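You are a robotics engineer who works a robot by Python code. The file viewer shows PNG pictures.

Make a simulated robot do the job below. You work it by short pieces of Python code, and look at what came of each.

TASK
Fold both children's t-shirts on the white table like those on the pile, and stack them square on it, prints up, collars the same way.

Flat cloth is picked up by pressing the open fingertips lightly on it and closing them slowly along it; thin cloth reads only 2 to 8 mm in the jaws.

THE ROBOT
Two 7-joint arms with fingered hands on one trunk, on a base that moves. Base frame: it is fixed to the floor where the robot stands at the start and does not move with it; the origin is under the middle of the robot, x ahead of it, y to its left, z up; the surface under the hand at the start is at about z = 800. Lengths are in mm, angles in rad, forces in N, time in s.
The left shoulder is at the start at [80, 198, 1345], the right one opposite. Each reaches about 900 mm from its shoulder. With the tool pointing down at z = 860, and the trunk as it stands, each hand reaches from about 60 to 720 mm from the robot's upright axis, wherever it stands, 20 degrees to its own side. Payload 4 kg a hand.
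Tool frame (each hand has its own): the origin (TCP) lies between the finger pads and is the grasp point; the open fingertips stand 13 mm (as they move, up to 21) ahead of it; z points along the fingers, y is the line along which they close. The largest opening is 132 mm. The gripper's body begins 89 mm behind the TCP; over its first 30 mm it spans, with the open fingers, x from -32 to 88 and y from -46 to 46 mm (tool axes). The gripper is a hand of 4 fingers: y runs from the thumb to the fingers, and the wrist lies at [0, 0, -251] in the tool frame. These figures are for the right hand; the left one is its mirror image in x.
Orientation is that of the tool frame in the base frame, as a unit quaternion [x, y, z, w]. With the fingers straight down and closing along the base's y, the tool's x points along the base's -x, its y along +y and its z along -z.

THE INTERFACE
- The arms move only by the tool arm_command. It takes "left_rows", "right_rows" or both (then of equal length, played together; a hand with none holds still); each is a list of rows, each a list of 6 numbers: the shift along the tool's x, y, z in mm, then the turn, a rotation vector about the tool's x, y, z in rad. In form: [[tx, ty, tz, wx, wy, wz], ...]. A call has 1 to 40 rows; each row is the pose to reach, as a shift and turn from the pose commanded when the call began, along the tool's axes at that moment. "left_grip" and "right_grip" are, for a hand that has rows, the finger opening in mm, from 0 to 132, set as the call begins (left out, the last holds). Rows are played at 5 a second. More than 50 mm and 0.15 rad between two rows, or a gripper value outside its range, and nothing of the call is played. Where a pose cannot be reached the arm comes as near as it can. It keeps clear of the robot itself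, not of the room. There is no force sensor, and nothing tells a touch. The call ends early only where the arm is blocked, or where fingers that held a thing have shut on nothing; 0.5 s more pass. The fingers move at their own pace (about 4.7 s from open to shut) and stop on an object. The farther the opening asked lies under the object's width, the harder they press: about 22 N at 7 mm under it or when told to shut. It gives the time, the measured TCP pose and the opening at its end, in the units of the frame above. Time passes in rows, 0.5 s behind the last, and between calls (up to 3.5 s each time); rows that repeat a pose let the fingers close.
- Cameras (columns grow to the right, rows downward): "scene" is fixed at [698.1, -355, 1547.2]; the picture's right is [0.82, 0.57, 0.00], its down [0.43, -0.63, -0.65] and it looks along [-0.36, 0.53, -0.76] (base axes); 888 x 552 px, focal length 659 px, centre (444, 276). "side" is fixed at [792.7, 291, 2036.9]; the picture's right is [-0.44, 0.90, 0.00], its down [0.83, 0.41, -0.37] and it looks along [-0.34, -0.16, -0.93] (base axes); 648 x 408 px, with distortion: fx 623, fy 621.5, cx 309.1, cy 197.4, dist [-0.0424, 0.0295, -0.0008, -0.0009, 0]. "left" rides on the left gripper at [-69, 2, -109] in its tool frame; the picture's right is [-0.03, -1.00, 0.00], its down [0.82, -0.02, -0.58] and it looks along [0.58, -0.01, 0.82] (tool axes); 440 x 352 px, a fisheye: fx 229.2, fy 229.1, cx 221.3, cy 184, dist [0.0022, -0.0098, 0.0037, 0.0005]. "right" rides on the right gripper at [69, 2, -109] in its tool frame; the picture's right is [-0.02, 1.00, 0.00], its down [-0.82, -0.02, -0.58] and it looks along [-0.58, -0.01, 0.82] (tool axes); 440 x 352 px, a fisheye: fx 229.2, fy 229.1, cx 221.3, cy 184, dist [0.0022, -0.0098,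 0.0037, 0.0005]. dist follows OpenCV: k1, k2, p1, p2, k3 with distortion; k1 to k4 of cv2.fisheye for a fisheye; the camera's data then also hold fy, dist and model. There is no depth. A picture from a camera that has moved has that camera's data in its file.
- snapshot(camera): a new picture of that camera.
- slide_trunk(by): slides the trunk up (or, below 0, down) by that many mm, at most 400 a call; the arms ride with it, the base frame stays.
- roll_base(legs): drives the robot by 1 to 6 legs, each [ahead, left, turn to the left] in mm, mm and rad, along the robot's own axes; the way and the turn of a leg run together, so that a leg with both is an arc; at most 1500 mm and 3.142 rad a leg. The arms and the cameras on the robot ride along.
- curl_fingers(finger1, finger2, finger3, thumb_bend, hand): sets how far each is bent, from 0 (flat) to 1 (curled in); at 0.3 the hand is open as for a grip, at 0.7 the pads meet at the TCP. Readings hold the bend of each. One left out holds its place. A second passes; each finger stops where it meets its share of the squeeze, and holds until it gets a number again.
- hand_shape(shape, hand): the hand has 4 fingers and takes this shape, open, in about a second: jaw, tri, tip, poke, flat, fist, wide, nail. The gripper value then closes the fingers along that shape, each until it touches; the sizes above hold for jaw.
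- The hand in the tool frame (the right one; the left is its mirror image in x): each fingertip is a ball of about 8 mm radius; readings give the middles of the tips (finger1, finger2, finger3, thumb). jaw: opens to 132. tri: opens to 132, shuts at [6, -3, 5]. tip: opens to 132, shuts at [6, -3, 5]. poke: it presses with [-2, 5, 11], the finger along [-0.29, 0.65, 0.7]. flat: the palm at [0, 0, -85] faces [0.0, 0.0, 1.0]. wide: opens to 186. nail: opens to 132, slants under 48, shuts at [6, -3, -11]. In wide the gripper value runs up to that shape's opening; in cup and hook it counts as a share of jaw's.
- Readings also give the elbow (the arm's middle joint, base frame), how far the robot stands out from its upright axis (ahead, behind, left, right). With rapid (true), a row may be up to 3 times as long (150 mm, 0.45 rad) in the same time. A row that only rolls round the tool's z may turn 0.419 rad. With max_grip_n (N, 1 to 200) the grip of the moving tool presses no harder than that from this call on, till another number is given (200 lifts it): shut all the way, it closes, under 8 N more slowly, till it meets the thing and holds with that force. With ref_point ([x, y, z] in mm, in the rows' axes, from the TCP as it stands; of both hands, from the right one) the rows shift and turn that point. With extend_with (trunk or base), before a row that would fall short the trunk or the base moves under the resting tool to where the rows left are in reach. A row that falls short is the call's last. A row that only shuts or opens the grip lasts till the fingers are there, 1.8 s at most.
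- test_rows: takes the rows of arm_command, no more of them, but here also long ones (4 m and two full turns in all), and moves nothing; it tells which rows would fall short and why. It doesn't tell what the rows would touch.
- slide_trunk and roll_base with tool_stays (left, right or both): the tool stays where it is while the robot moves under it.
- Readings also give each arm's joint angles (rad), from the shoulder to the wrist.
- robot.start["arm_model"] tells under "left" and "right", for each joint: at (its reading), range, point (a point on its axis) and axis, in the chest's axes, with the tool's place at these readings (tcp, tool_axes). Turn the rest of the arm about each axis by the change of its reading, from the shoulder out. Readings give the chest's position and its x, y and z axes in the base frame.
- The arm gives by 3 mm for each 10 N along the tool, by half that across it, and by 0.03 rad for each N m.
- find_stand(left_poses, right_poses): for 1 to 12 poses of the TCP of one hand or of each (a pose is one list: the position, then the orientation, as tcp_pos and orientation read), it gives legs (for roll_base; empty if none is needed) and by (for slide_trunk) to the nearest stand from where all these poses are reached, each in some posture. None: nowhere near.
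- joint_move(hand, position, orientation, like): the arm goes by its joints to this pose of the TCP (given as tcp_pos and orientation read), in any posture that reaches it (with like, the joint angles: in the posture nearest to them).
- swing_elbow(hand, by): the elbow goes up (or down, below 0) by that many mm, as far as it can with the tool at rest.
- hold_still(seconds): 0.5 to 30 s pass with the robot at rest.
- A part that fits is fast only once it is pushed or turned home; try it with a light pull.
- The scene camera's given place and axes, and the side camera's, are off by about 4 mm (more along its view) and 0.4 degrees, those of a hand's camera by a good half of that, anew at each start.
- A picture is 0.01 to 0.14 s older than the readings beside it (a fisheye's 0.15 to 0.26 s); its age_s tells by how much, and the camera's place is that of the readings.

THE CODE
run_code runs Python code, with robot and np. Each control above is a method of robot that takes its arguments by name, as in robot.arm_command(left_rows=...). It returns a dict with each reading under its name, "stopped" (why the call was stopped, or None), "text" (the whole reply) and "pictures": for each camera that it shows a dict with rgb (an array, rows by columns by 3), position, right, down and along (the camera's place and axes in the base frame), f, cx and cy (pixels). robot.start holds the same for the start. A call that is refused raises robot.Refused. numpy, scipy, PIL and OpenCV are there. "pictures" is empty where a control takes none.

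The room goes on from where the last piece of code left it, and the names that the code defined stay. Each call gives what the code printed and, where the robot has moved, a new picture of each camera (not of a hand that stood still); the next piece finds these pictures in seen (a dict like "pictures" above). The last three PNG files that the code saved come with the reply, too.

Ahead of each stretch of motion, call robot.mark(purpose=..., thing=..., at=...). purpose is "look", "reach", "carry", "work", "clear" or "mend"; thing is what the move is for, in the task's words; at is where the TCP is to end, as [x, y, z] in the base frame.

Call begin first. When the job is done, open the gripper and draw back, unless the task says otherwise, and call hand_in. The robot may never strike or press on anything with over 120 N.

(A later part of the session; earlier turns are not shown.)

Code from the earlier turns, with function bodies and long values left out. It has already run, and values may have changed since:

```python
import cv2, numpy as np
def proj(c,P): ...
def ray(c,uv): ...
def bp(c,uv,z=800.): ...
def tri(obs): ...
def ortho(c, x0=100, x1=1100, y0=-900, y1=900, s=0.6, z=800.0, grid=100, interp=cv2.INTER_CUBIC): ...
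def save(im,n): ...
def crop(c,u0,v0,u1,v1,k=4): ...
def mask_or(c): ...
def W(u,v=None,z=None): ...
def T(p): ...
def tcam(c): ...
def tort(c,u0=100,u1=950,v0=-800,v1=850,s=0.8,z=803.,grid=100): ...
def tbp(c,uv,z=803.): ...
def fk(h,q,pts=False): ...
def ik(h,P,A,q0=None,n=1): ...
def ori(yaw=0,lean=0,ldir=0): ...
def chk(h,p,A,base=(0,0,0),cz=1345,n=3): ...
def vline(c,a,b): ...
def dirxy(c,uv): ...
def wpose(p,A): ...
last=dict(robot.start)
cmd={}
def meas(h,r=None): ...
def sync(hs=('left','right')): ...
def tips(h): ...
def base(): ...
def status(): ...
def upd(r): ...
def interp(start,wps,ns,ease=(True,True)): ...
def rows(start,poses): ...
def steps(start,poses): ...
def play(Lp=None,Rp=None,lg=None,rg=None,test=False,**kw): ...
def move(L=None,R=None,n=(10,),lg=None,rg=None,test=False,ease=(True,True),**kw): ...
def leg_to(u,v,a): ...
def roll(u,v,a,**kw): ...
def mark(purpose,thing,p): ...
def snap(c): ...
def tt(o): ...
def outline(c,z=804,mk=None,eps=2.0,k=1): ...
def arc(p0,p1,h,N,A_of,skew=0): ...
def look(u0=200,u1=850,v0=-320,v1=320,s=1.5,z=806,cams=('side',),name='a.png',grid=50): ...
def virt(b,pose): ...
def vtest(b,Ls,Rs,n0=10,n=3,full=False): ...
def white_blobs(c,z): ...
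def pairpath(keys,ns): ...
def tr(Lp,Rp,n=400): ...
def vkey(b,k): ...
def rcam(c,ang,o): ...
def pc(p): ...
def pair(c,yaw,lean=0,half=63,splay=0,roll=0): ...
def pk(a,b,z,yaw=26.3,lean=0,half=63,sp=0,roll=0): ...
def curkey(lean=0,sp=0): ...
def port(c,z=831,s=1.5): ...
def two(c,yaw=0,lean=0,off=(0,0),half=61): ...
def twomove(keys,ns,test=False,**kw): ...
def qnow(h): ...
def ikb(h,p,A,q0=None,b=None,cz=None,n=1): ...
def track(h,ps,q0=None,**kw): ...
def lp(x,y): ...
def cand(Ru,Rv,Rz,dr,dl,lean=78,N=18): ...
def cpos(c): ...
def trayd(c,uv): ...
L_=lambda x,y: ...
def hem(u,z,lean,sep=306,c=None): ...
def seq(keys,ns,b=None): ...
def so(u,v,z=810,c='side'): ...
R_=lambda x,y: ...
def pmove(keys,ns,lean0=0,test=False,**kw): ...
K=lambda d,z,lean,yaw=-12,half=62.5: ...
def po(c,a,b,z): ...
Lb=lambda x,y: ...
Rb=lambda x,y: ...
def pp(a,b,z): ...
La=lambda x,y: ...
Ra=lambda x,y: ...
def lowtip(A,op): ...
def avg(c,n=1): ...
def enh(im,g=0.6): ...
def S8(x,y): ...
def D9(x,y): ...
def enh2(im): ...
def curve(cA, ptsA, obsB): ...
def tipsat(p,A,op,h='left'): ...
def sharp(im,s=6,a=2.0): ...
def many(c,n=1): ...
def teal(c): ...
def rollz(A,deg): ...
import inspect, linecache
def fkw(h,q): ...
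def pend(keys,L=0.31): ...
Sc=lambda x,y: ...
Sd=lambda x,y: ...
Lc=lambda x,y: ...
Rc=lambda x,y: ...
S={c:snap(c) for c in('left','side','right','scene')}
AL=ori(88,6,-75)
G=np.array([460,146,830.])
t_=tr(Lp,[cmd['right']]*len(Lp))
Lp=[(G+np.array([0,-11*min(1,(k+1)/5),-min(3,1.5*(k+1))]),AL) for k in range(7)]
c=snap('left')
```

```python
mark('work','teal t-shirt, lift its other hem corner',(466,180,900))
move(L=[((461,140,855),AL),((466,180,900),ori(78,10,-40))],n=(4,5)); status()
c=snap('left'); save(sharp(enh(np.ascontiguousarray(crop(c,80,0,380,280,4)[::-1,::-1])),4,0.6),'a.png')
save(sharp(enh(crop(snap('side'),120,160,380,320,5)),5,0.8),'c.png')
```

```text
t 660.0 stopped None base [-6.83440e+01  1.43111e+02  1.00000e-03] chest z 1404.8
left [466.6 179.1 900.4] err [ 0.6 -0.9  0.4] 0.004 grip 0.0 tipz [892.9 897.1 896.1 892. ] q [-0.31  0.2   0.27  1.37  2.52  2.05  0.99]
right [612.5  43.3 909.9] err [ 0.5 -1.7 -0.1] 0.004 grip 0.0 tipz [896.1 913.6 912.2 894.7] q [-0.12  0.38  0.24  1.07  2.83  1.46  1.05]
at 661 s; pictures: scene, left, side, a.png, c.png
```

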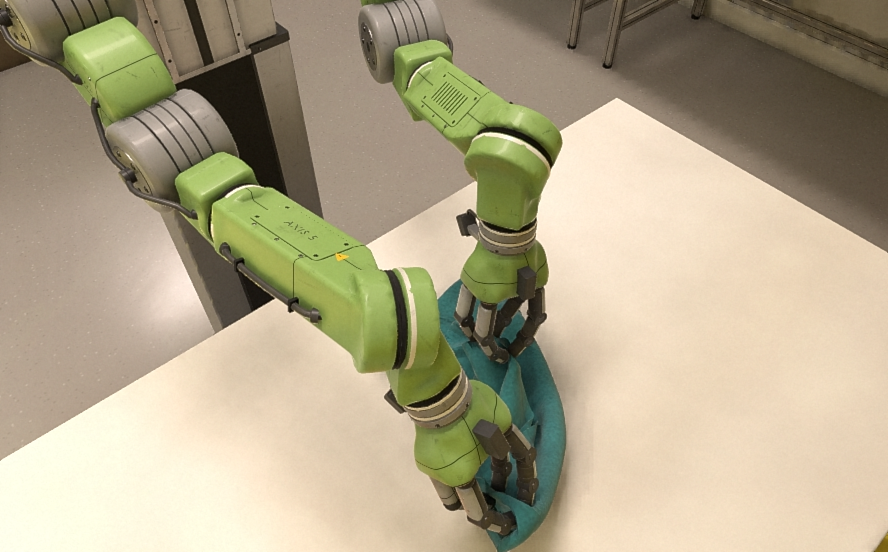

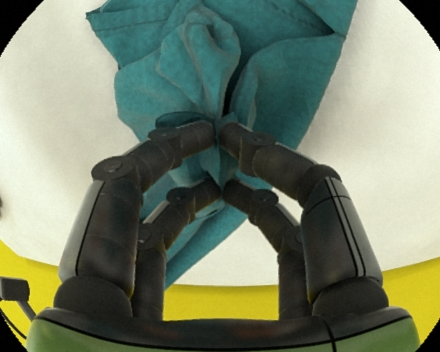

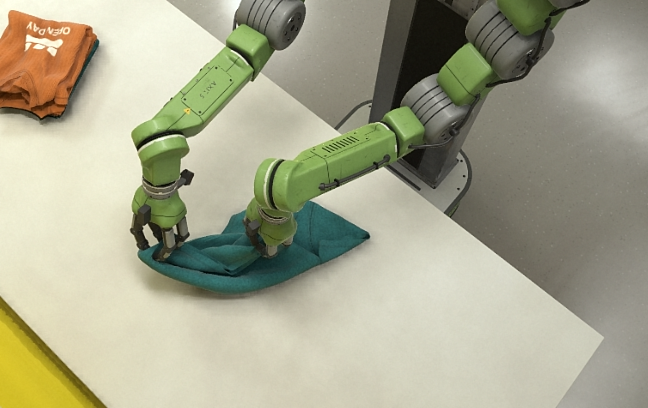

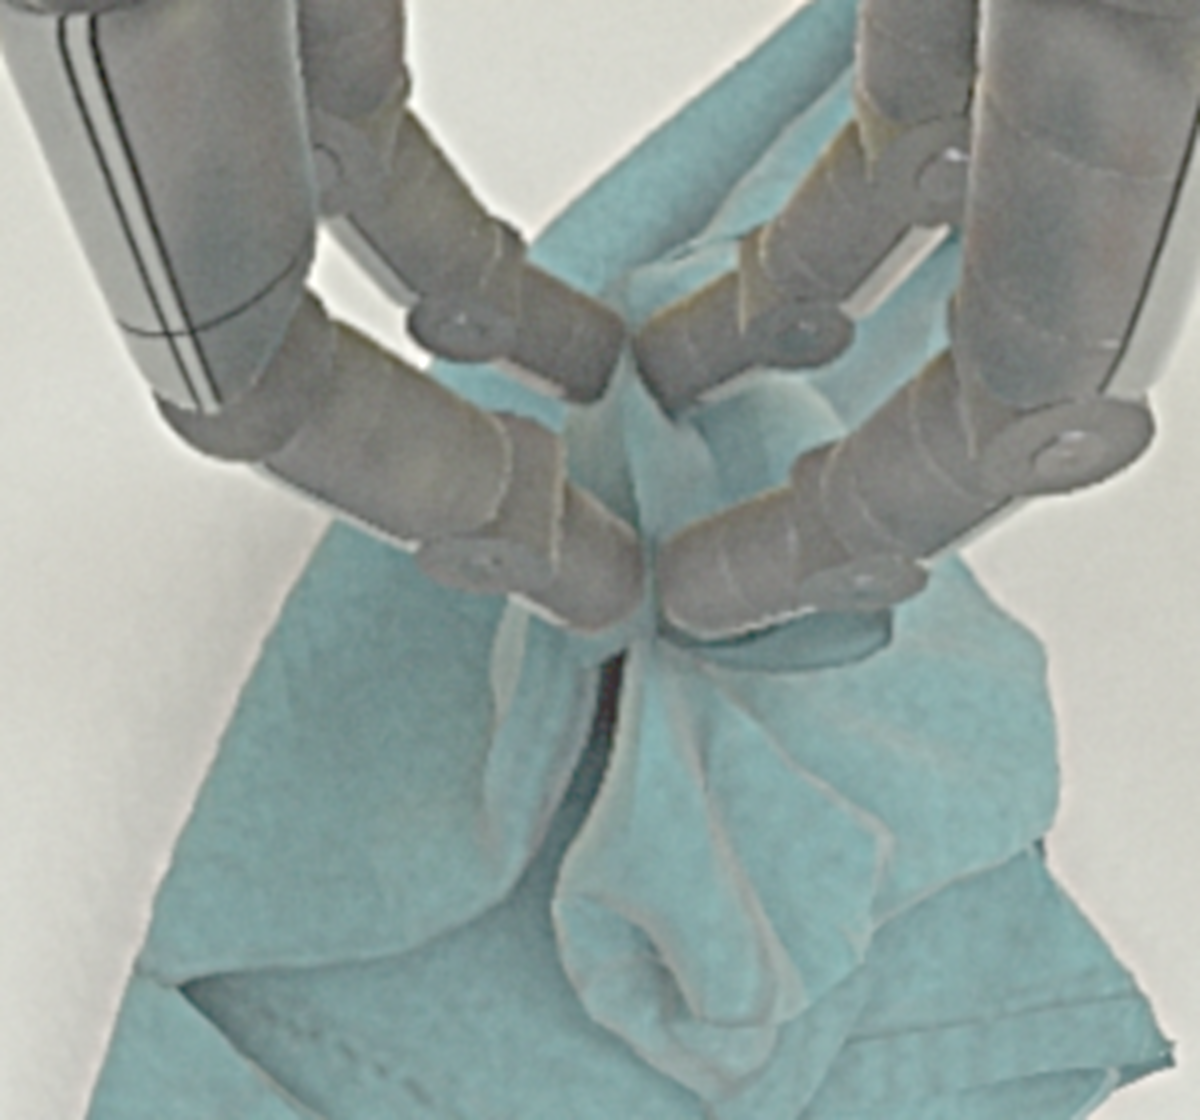

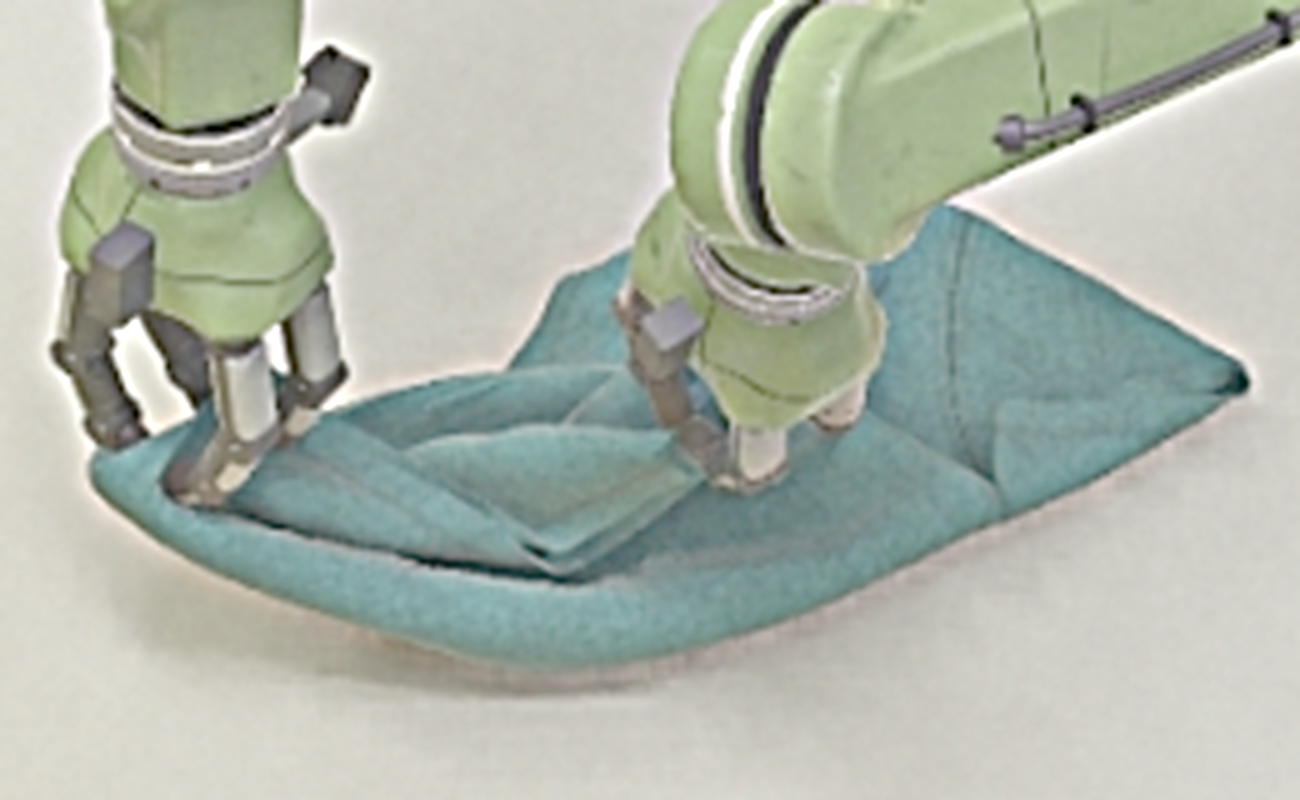

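```python
for k,v in last.items():
    if k.startswith('left') : print(k,v)
print([k for k in last if 'bend' in k or 'curl' in k])
print((tips('left')-meas('left')[0])@meas('left')[1])
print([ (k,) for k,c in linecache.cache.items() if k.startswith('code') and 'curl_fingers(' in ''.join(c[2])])
print({k:v for k,v in robot.start.items() if 'bend' in k or 'finger' in k})
```

```text
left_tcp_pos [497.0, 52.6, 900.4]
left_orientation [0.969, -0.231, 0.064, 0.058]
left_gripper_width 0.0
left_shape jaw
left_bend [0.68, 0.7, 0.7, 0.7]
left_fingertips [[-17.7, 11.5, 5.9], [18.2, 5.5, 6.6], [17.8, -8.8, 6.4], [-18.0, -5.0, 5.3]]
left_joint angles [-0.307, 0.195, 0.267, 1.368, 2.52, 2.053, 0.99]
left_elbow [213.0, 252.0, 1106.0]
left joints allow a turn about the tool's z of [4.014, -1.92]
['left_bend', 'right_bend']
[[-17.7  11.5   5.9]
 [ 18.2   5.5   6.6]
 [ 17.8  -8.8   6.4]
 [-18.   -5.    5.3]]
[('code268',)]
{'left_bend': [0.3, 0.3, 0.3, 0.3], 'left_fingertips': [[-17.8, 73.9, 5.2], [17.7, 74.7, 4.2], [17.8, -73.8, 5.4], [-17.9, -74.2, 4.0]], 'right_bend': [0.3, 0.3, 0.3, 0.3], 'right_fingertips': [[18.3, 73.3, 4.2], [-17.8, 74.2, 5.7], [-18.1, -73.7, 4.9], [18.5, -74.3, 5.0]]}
at 661 s; pictures: none, as the robot has not moved
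```

```python
mark('mend','teal t-shirt, let the lower layers drop from the pinch',cmd['left'][0])
r=upd(robot.curl_fingers(finger1=0.65,thumb_bend=0.66,hand='left')); print(last['left_bend'],last['left_fingertips'],last['left_gripper_width'])
c=snap('left'); save(sharp(enh(np.ascontiguousarray(crop(c,80,0,380,280,4)[::-1,::-1])),4,0.6),'a.png')
save(sharp(enh(crop(snap('side'),120,160,380,320,5)),5,0.8),'c.png')
```

```text
[0.65, 0.7, 0.7, 0.66] [[-17.9, 16.4, 5.4], [18.2, 5.5, 6.6], [17.8, -8.8, 6.4], [-18.4, -13.8, 4.7]] 15.8
at 662 s; pictures: scene, left, side, a.png, c.png
```

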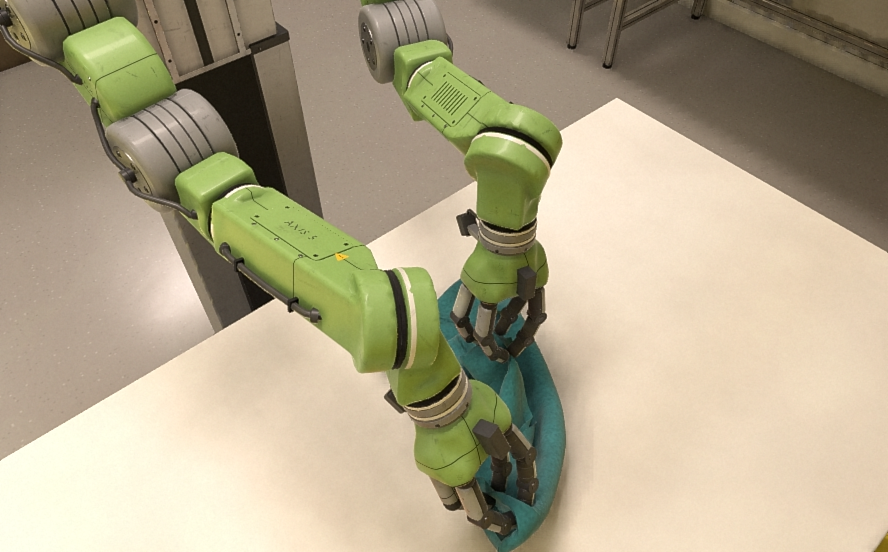

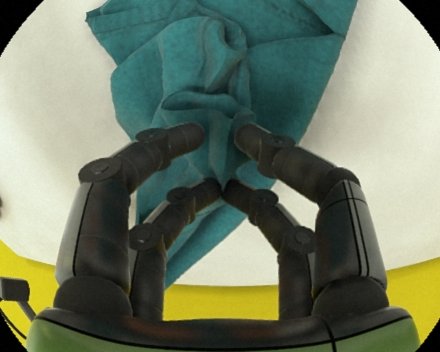

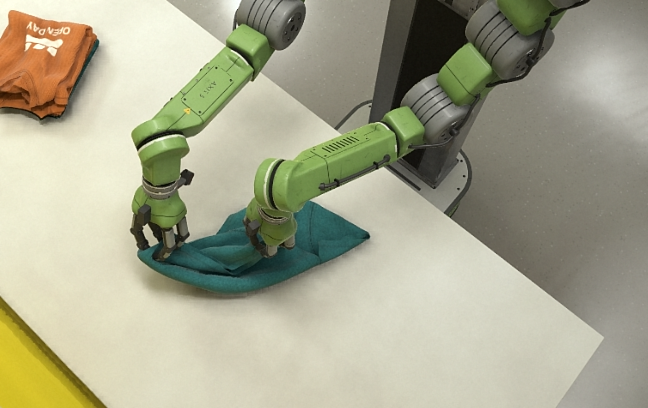

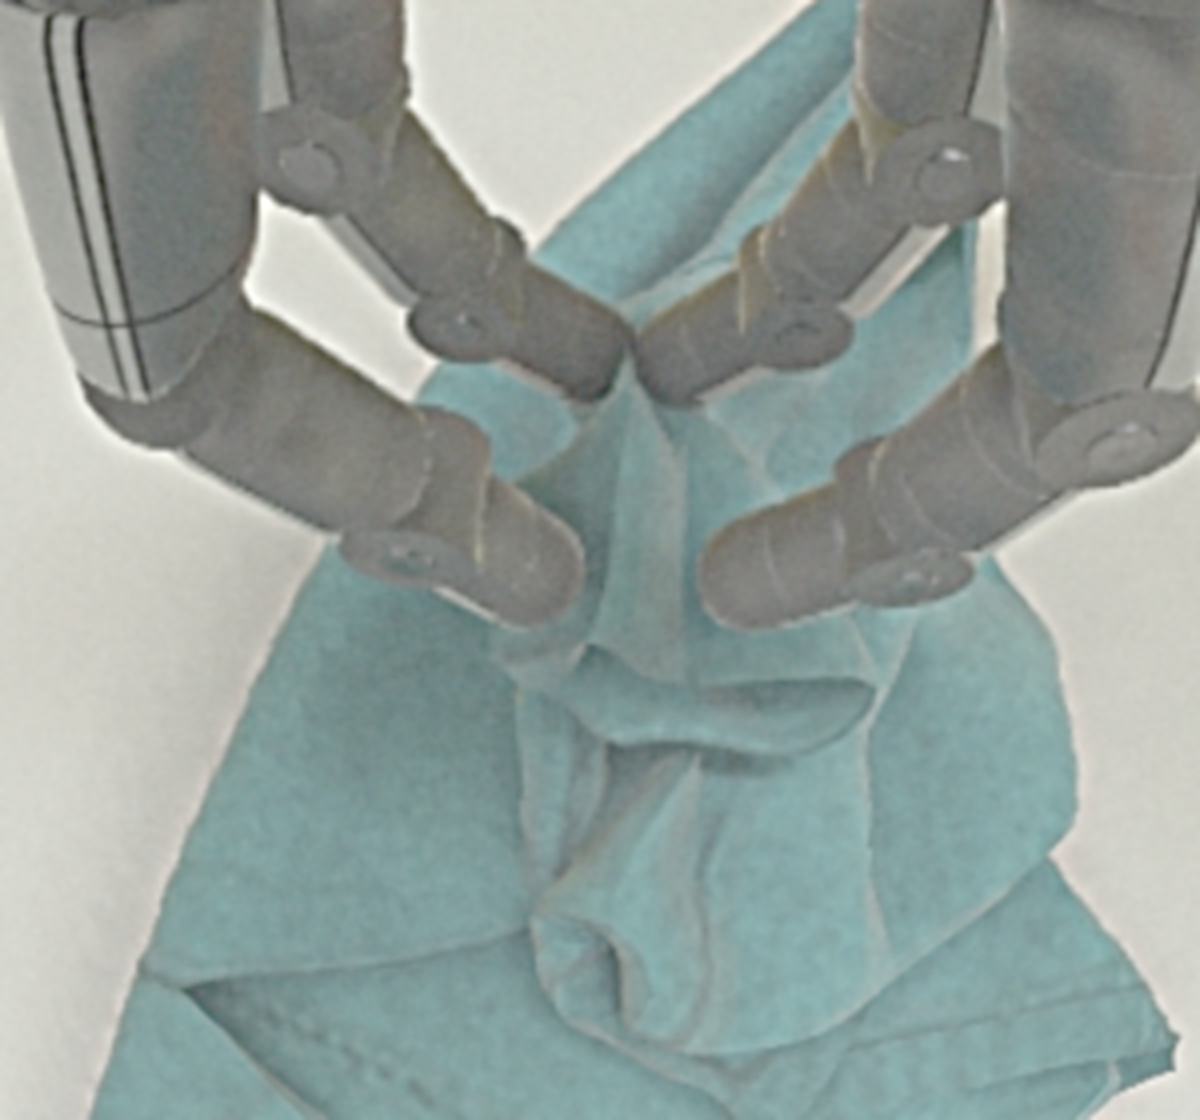

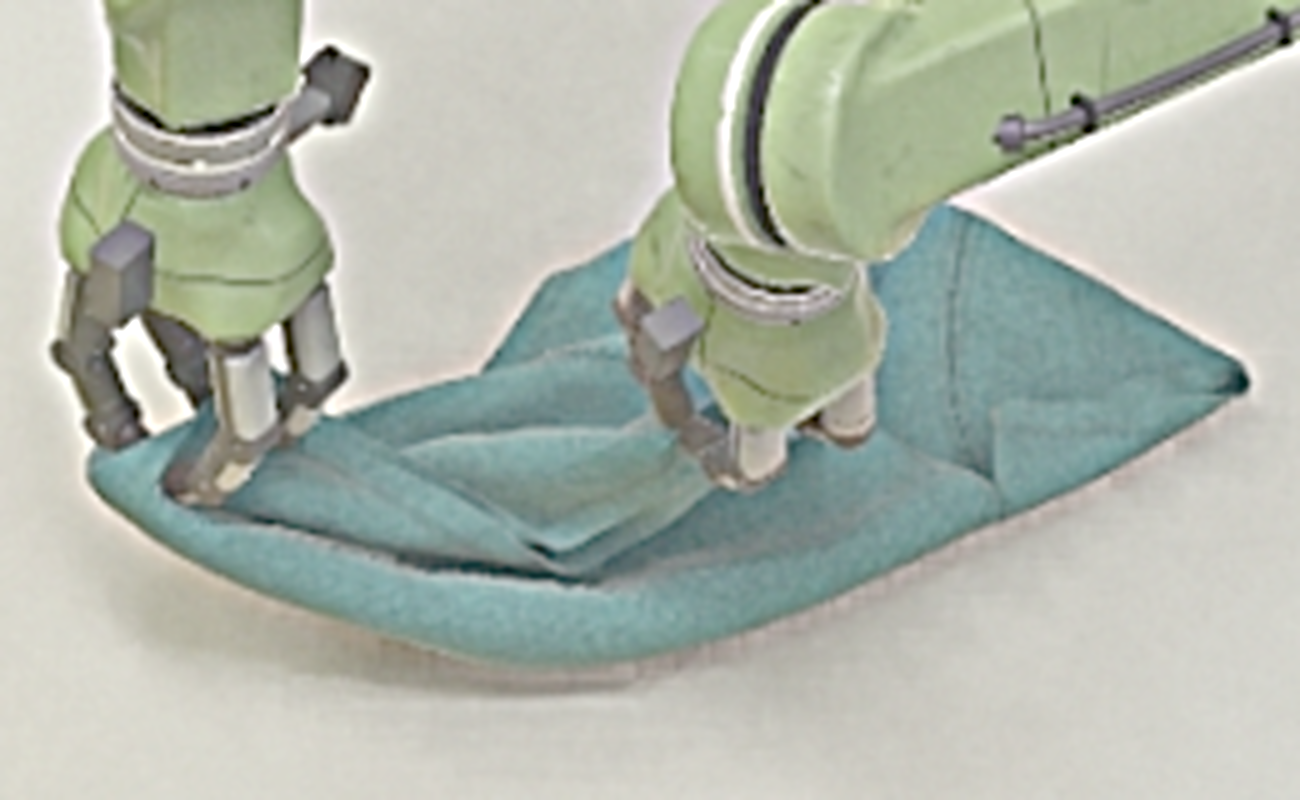

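```python
def hold(P,A,x): return (np.array(P,float)-A@np.array([x,0,6.]),A)
L1=[hold((505,235,1030),ori(52,30,-30),18)]; R1=[hold((545,40,1030),ori(-84,33,10),18)]
Lp=interp(cmd['left'],L1,(9,)); Rp=interp(cmd['right'],R1,(9,))
t_=tr(Lp,Rp); print(t_,steps(cmd['left'],Lp))
if t_.startswith('every row'):
    mark('work','teal t-shirt, spread it by its hem',L1[0][0]); play(Lp,Rp); status(); print(last['left_bend'],last['left_fingertips'])
c=snap('left'); save(sharp(enh(np.ascontiguousarray(crop(c,80,0,380,280,4)[::-1,::-1])),4,0.6),'a.png')
save(sharp(enh(crop(snap('side'),100,120,380,320,5)),5,0.8),'c.png')
```

```text
every row is in reach (np.float64(22.23452891789844), 0.08960168990681905)
t 664.5 stopped None base [-6.83440e+01  1.43111e+02  1.00000e-03] chest z 1404.8
left [ 490.8  245.9 1025.9] err [ 0.5 -0.5 -0.4] 0.002 grip 15.8 tipz [1011.2 1028.8 1029.8 1013.7] q [-0.09 -0.02  0.47  1.73  2.65  2.08  0.36]
right [ 556.5   40.3 1044.4] err [-0.4 -0.6 -0.4] 0.004 grip 0.0 tipz [1029.1 1049.9 1048.8 1027.9] q [-0.17  0.08  0.56  1.51  2.54  1.9   1.02]
[0.65, 0.7, 0.7, 0.66] [[-17.9, 16.4, 5.4], [18.2, 5.5, 6.6], [17.8, -8.8, 6.4], [-18.4, -13.8, 4.7]]
at 666 s; pictures: scene, right, left, side, a.png, c.png
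```

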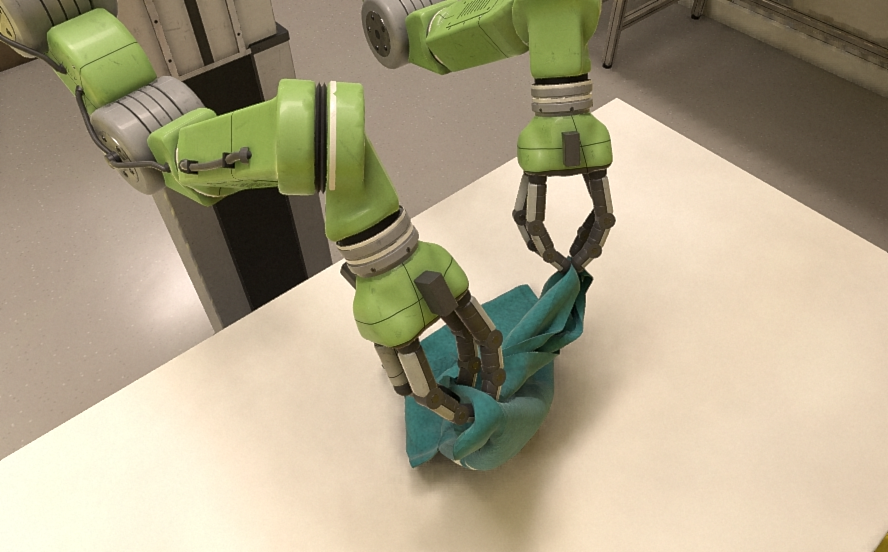

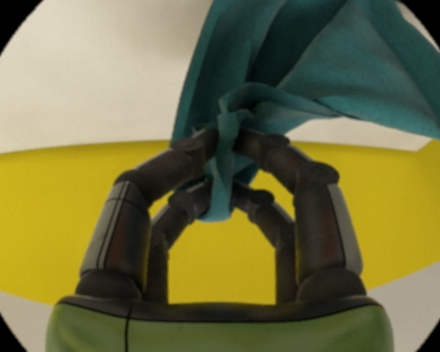

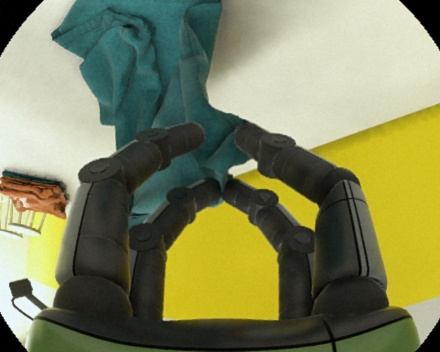

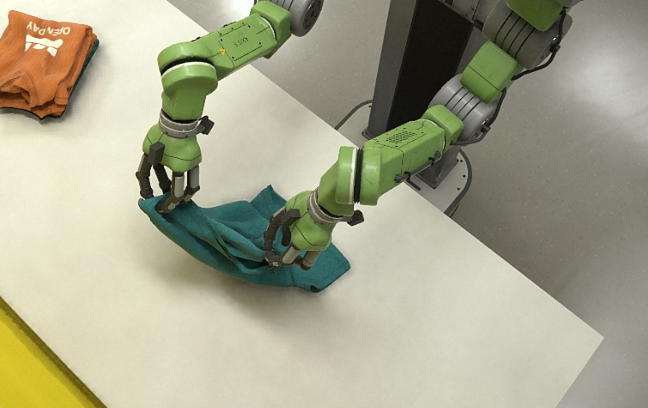

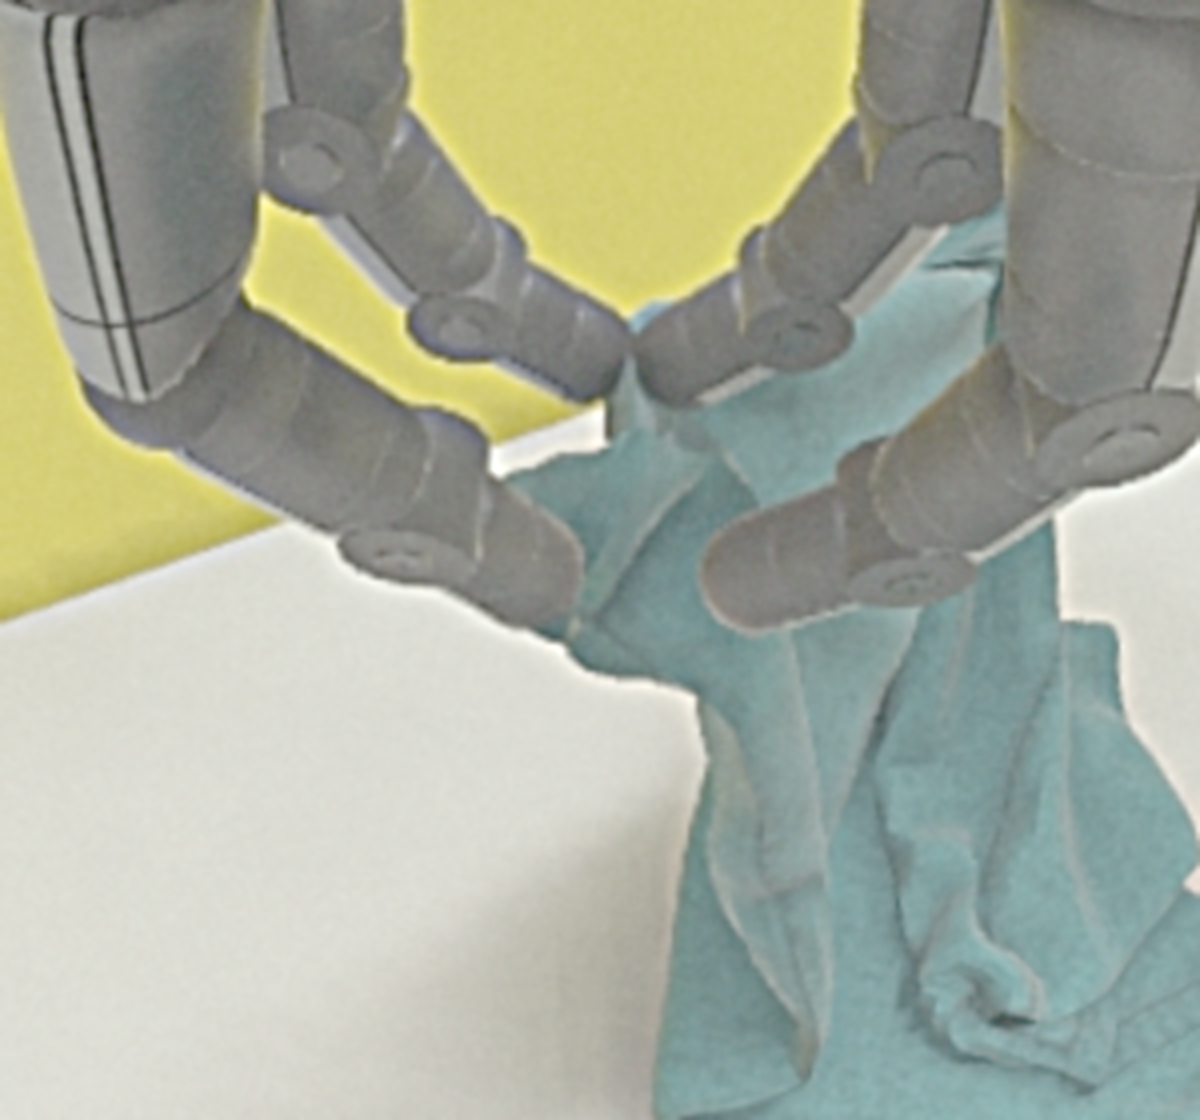

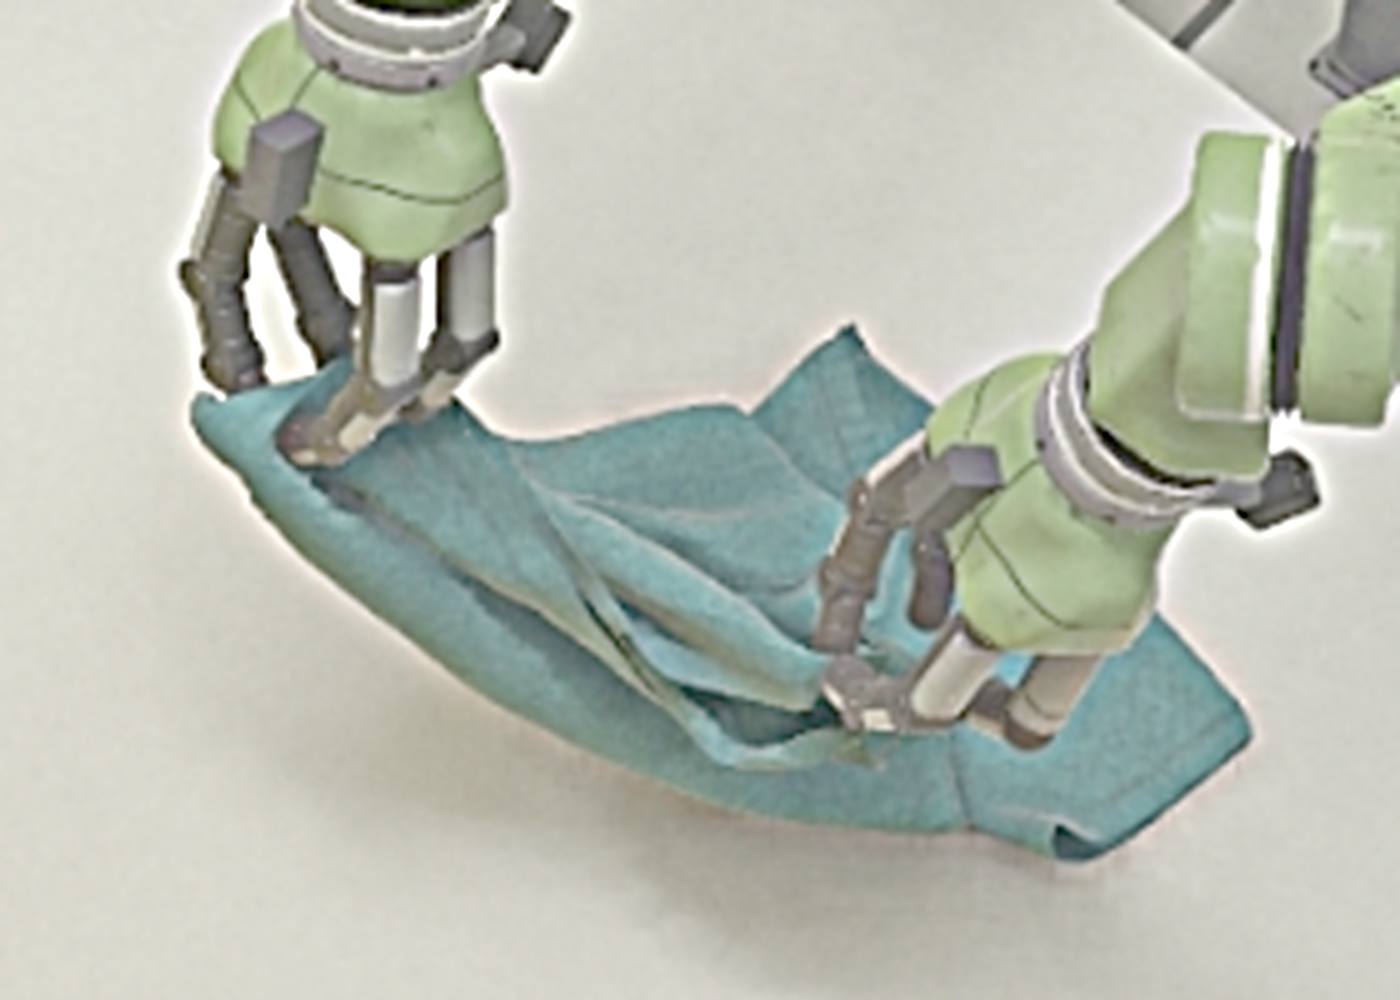

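```python
L1=[hold((450,250,1170),ori(30,42,-15),18),hold((345,255,1305),ori(8,50,-3),18)]; R1=[hold((470,38,1170),ori(-88,44,4),18),hold((345,34,1305),ori(-90,52,0),18)]
Lp=interp(cmd['left'],L1,(6,8)); Rp=interp(cmd['right'],R1,(6,8))
t_=tr(Lp,Rp); print(t_,steps(cmd['left'],Lp))
print([round(np.linalg.norm((l[0]+l[1]@[18,0,6])-(r[0]+r[1]@[18,0,6]))) for l,r in zip(Lp,Rp)])
if t_.startswith('every row'):
    mark('work','teal t-shirt, spread it by its hem',L1[-1][0]); play(Lp,Rp); status(); print(last['left_bend'],last['left_fingertips'])
```

```text
every row is in reach (np.float64(30.633930373092138), 0.10458253222824879)
[200, 203, 205, 209, 211, 213, 214, 215, 216, 218, 219, 220, 221, 221]
t 672.2 stopped None base [-6.83440e+01  1.43111e+02  1.00000e-03] chest z 1404.8
left [ 338.7  272.4 1306.4] err [-0.5 -0.6  0.2] 0.006 grip 15.8 tipz [1287.9 1298.8 1311.4 1311.1] q [-0.4  -0.78  1.53  2.08  1.79  2.6  -0.76]
right [ 350.    32.8 1322.7] err [-1.4 -1.2 -0.2] 0.003 grip 0.0 tipz [1305.  1333.7 1333.2 1303.3] q [-0.54 -0.66  1.55  1.98  1.58  2.65  0.62]
[0.65, 0.7, 0.71, 0.66] [[-17.9, 16.4, 5.4], [17.8, 7.5, 7.2], [17.9, -7.3, 5.0], [-18.4, -13.8, 4.7]]
at 672 s; pictures: scene, right, left, side
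```

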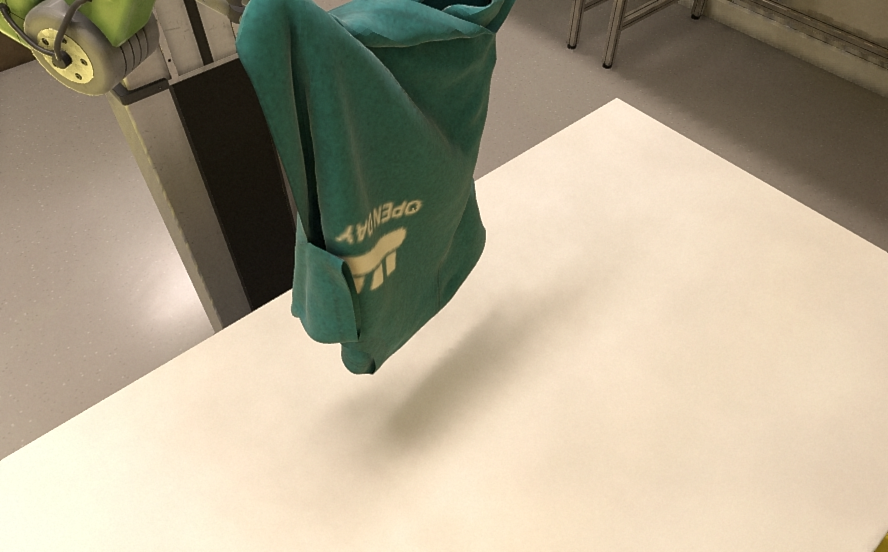

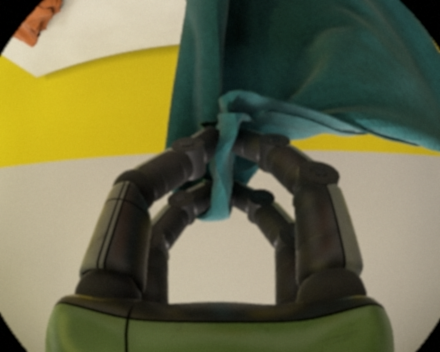

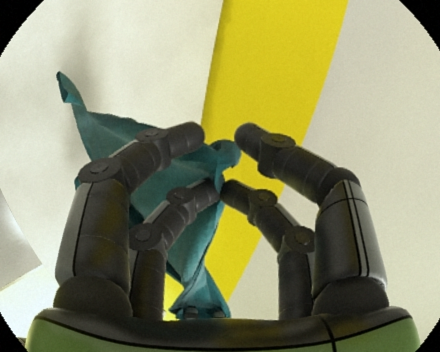

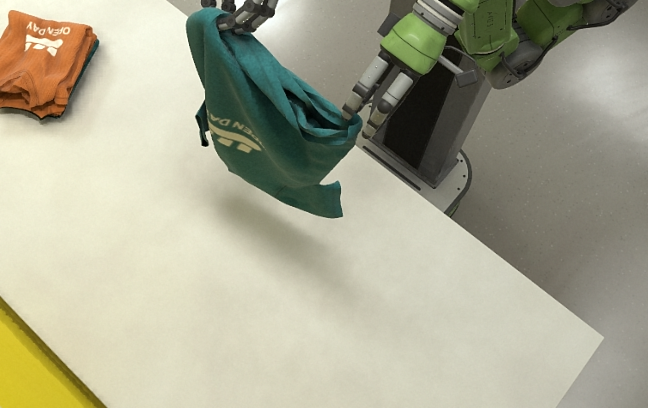

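```python
S={c:snap(c) for c in('left','side','right','scene')}
save(enh(np.hstack([crop(S['left'],0,0,440,352,2)[::-1,::-1],crop(S['right'],0,0,440,352,2)[::-1,::-1]])),'a.png')
save(enh(crop(S['scene'],200,0,560,400,3)),'b.png')
save(sharp(enh(crop(S['side'],160,0,420,230,5)),5,0.7),'c.png')
```

```text
at 674 s; pictures: a.png, b.png, c.png
```

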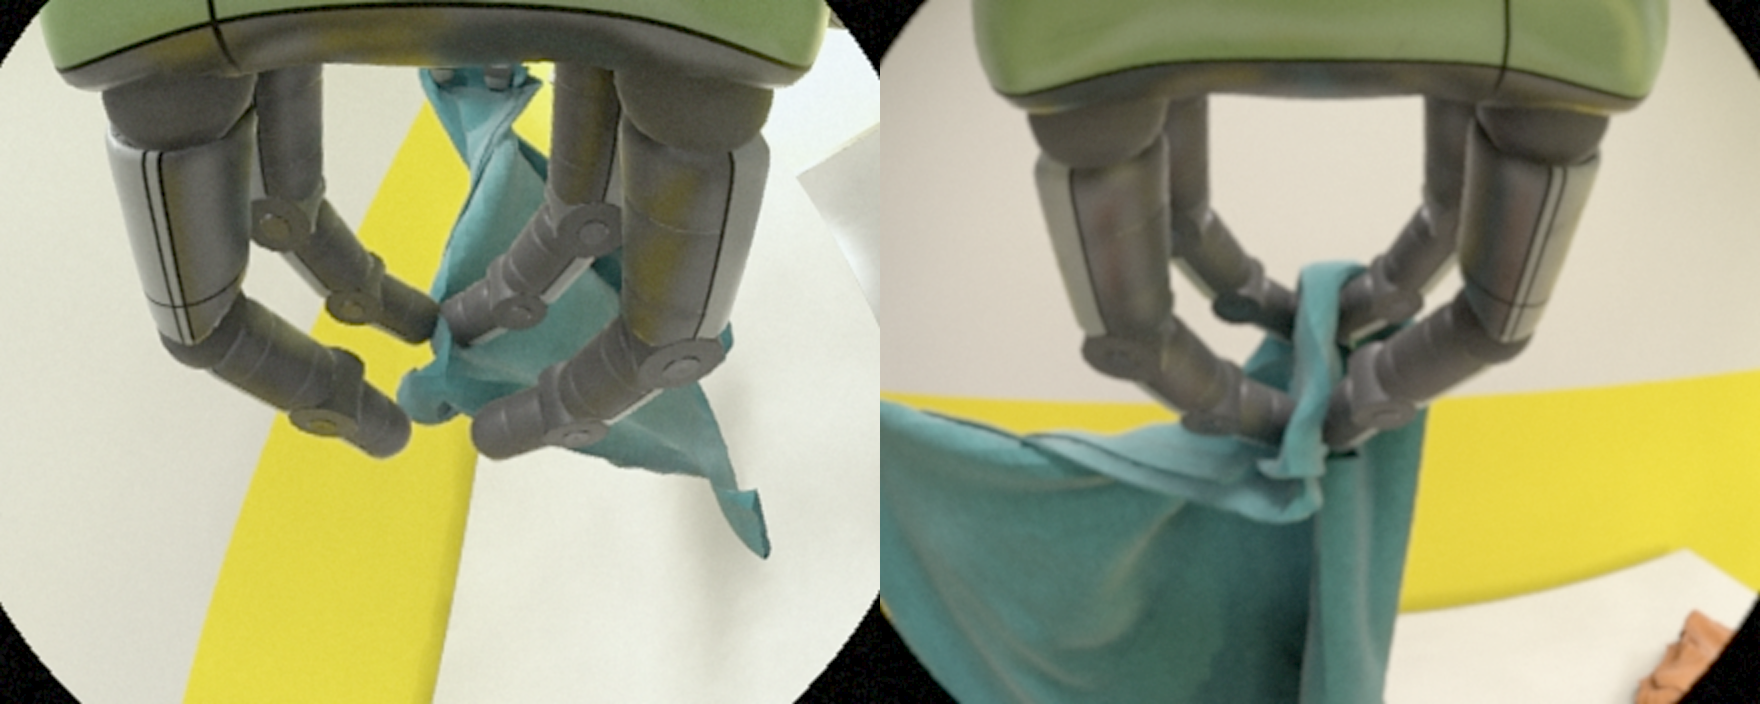

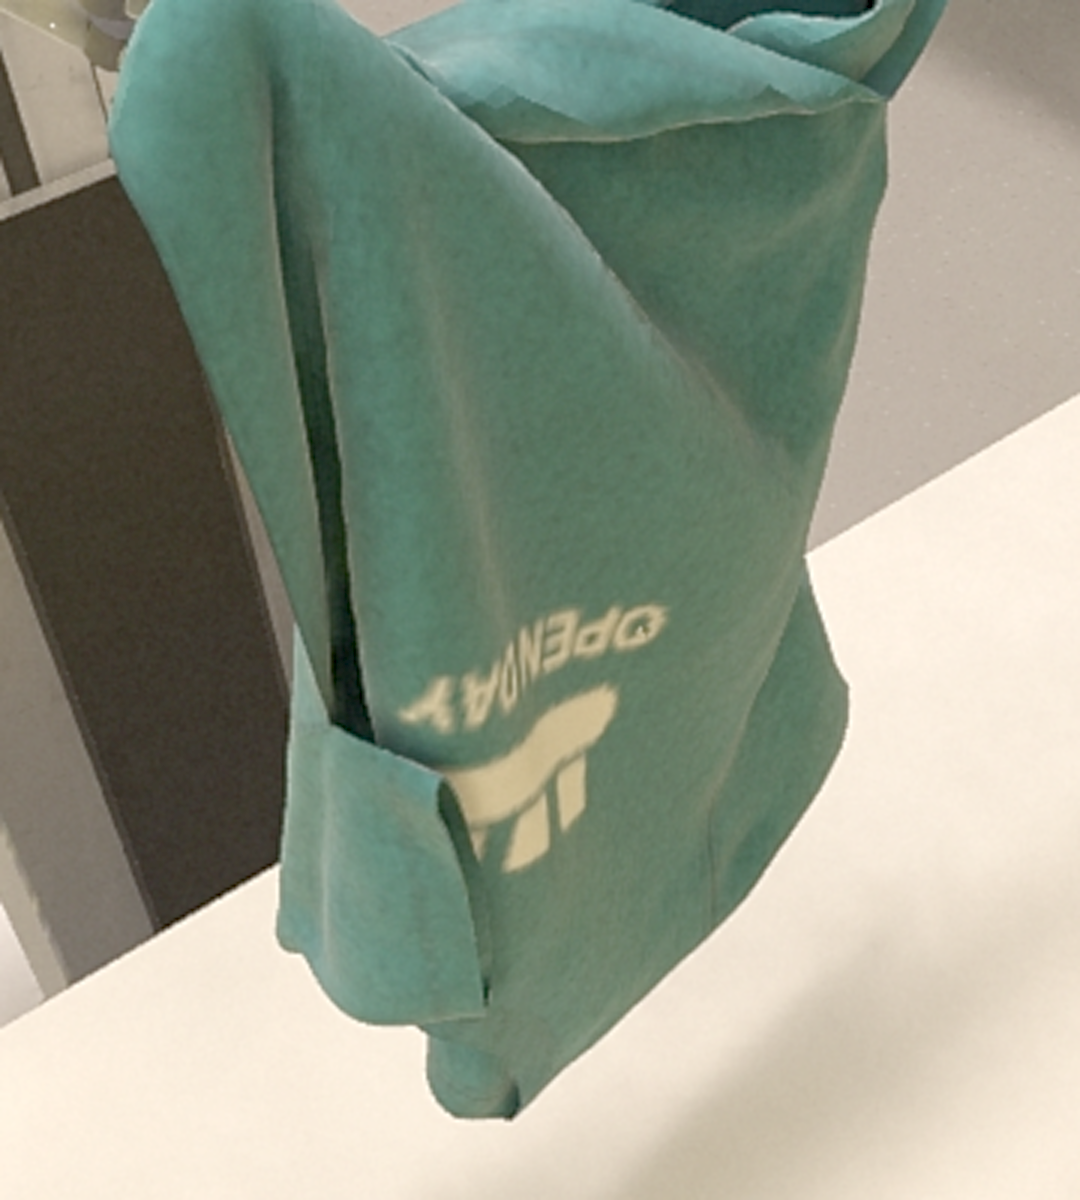

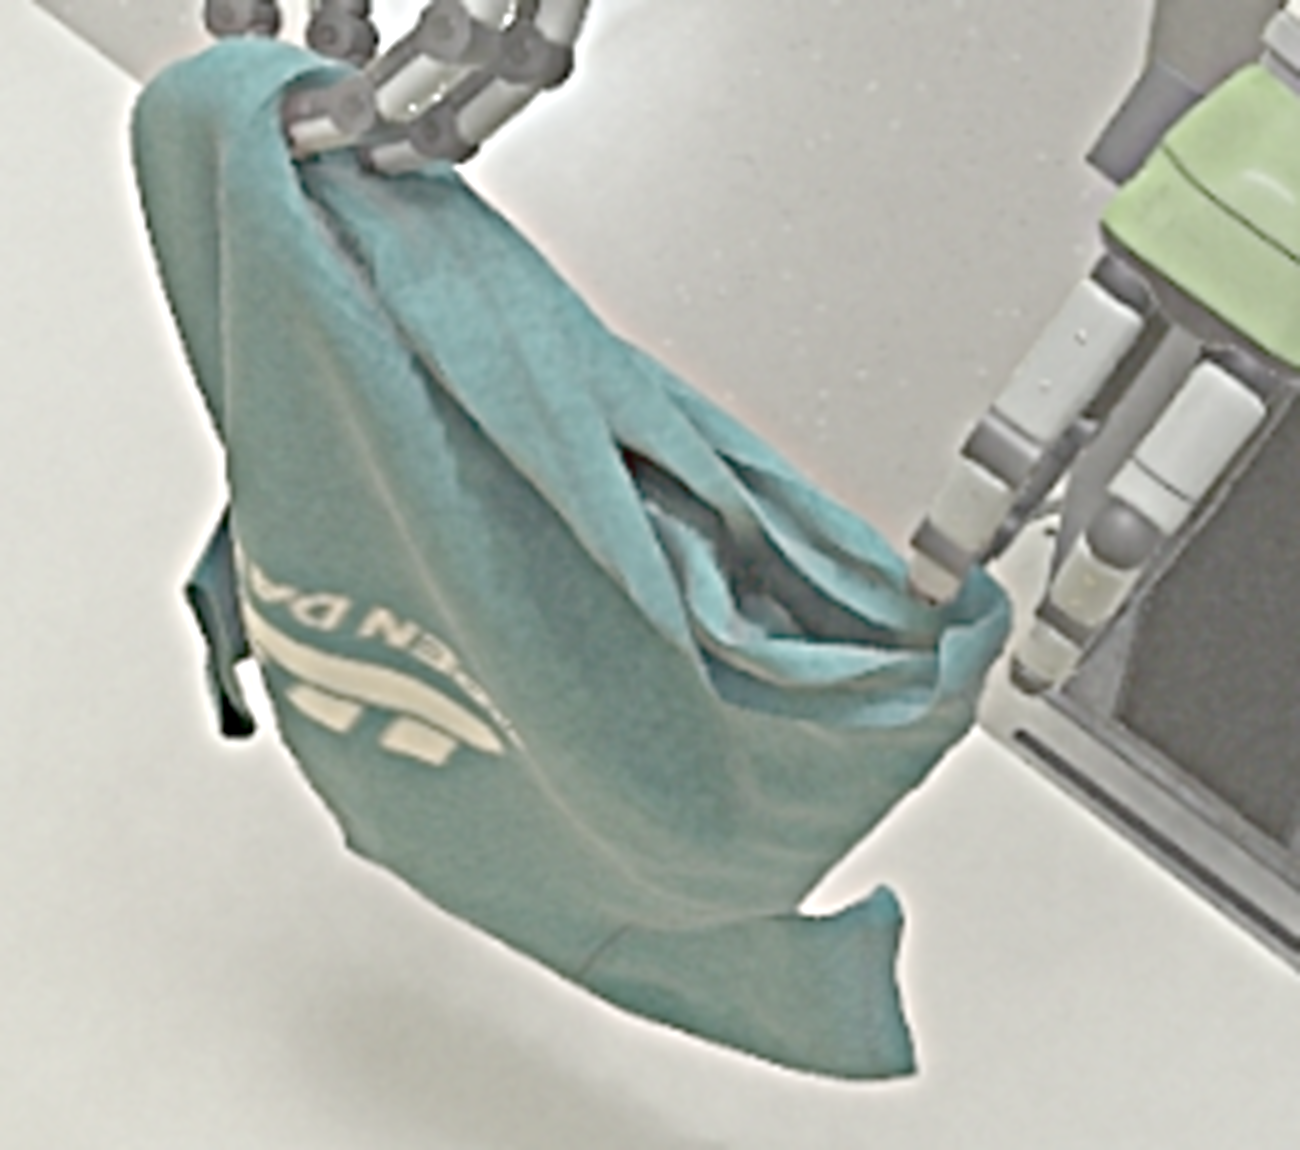

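```python
Sc=lambda x,y:(S['scene'],(200+(x+.5)/3-.5,(y+.5)/3-.5)); Sd=lambda x,y:(S['side'],(160+(x+.5)/5-.5,(y+.5)/5-.5))
Lc=lambda x,y:(S['left'],(440-(x+.5)/2-.5,352-(y+.5)/2-.5)); Rc=lambda x,y:(S['right'],(440-(x-880+.5)/2-.5,352-(y+.5)/2-.5))
for n,o in dict(bandO=[Sc(612,692),Sd(500,748)],bar3=[Sc(570,828),Sd(440,762)],bar2=[Sc(530,865),Sd(350,728)],neckO=[Sc(515,1118),Sd(348,845)],shO=[Sc(718,930),Sd(580,975)],cuffO=[Sc(848,690),Sd(888,888)],cuffO2=[Sc(845,745),Sd(915,1072)],cuffY=[Sc(485,1015),Sd(240,735)],cuffY2=[Sc(440,775),Sd(190,585)],hemO=[Sc(887,97),Sd(925,718)]).items(): print(n,tt(o))
```

```text
bandO (array([ 387.1,  107.1, 1070.9]), [array([-1.2, -0.8]), array([-0.2,  0.8])])
bar3 (array([ 393.8,   79.2, 1029.2]), [array([-2.5, -1.7]), array([-0.4,  1.7])])
bar2 (array([ 409.5,   52.2, 1045. ]), [array([-2.4, -1.6]), array([-0.4,  1.5])])
neckO (array([410.9,  30.6, 914.8]), [array([-2.7, -1.8]), array([-0.5,  1.7])])
shO (array([396. , 140.6, 923.3]), [array([-3.8, -2.6]), array([-0.9,  2.7])])
cuffO (array([338.4, 231.2, 978.8]), [array([-21.4, -16.7]), array([-6.4, 17. ])])
cuffO2 (array([338. , 260.5, 901.7]), [array([-5.3, -3.7]), array([-1.4,  4.2])])
cuffY (array([ 431.9,   13.8, 1020.6]), [array([-3.3, -2.2]), array([-0.5,  2.1])])
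cuffY2 (array([ 430.8,   14.4, 1134.2]), [array([-2. , -1.3]), array([-0.2,  1.2])])
hemO (array([ 348.1,  254.4, 1217.4]), [array([-4.7, -3.5]), array([-0.8,  3.7])])
at 674 s; pictures: none, as the robot has not moved
```

```python
L1=[hold((350,252,1335),ori(8,52,-3),18)]; R1=[hold((335,38,1268),ori(-90,50,0),18)]
Lp=interp(cmd['left'],L1,(5,)); Rp=interp(cmd['right'],R1,(5,))
t_=tr(Lp,Rp); print(t_,steps(cmd['left'],Lp))
print([round(np.linalg.norm((l[0]+l[1]@[18,0,6])-(r[0]+r[1]@[18,0,6]))) for l,r in zip(Lp,Rp)])
if t_.startswith('every row'):
    mark('work','teal t-shirt, spread it by its hem',L1[-1][0]); play(Lp,Rp); status(); print(last['left_bend'],last['left_fingertips'])
```

```text
every row is in reach (np.float64(8.32010587315319), 0.009578590832723487)
[220, 220, 221, 223, 225]
t 675.7 stopped None base [-6.83440e+01  1.43111e+02  1.00000e-03] chest z 1403.1
left [ 343.8  269.3 1336. ] err [-0.3 -0.7  0. ] 0.004 grip 15.8 tipz [1317.4 1328.9 1341.  1341.1] q [-0.42 -0.76  1.66  1.98  1.72  2.64 -0.81]
right [ 340.8   37.2 1285. ] err [-1.1 -0.8 -0.6] 0.005 grip 0.0 tipz [1267.5 1295.5 1295.1 1265.8] q [-0.58 -0.67  1.39  2.1   1.59  2.62  0.69]
[0.65, 0.7, 0.71, 0.66] [[-17.9, 16.4, 5.4], [17.1, 6.3, 7.6], [18.7, -6.6, 4.6], [-18.4, -13.8, 4.7]]
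at 676 s; pictures: scene, right, left, side
```

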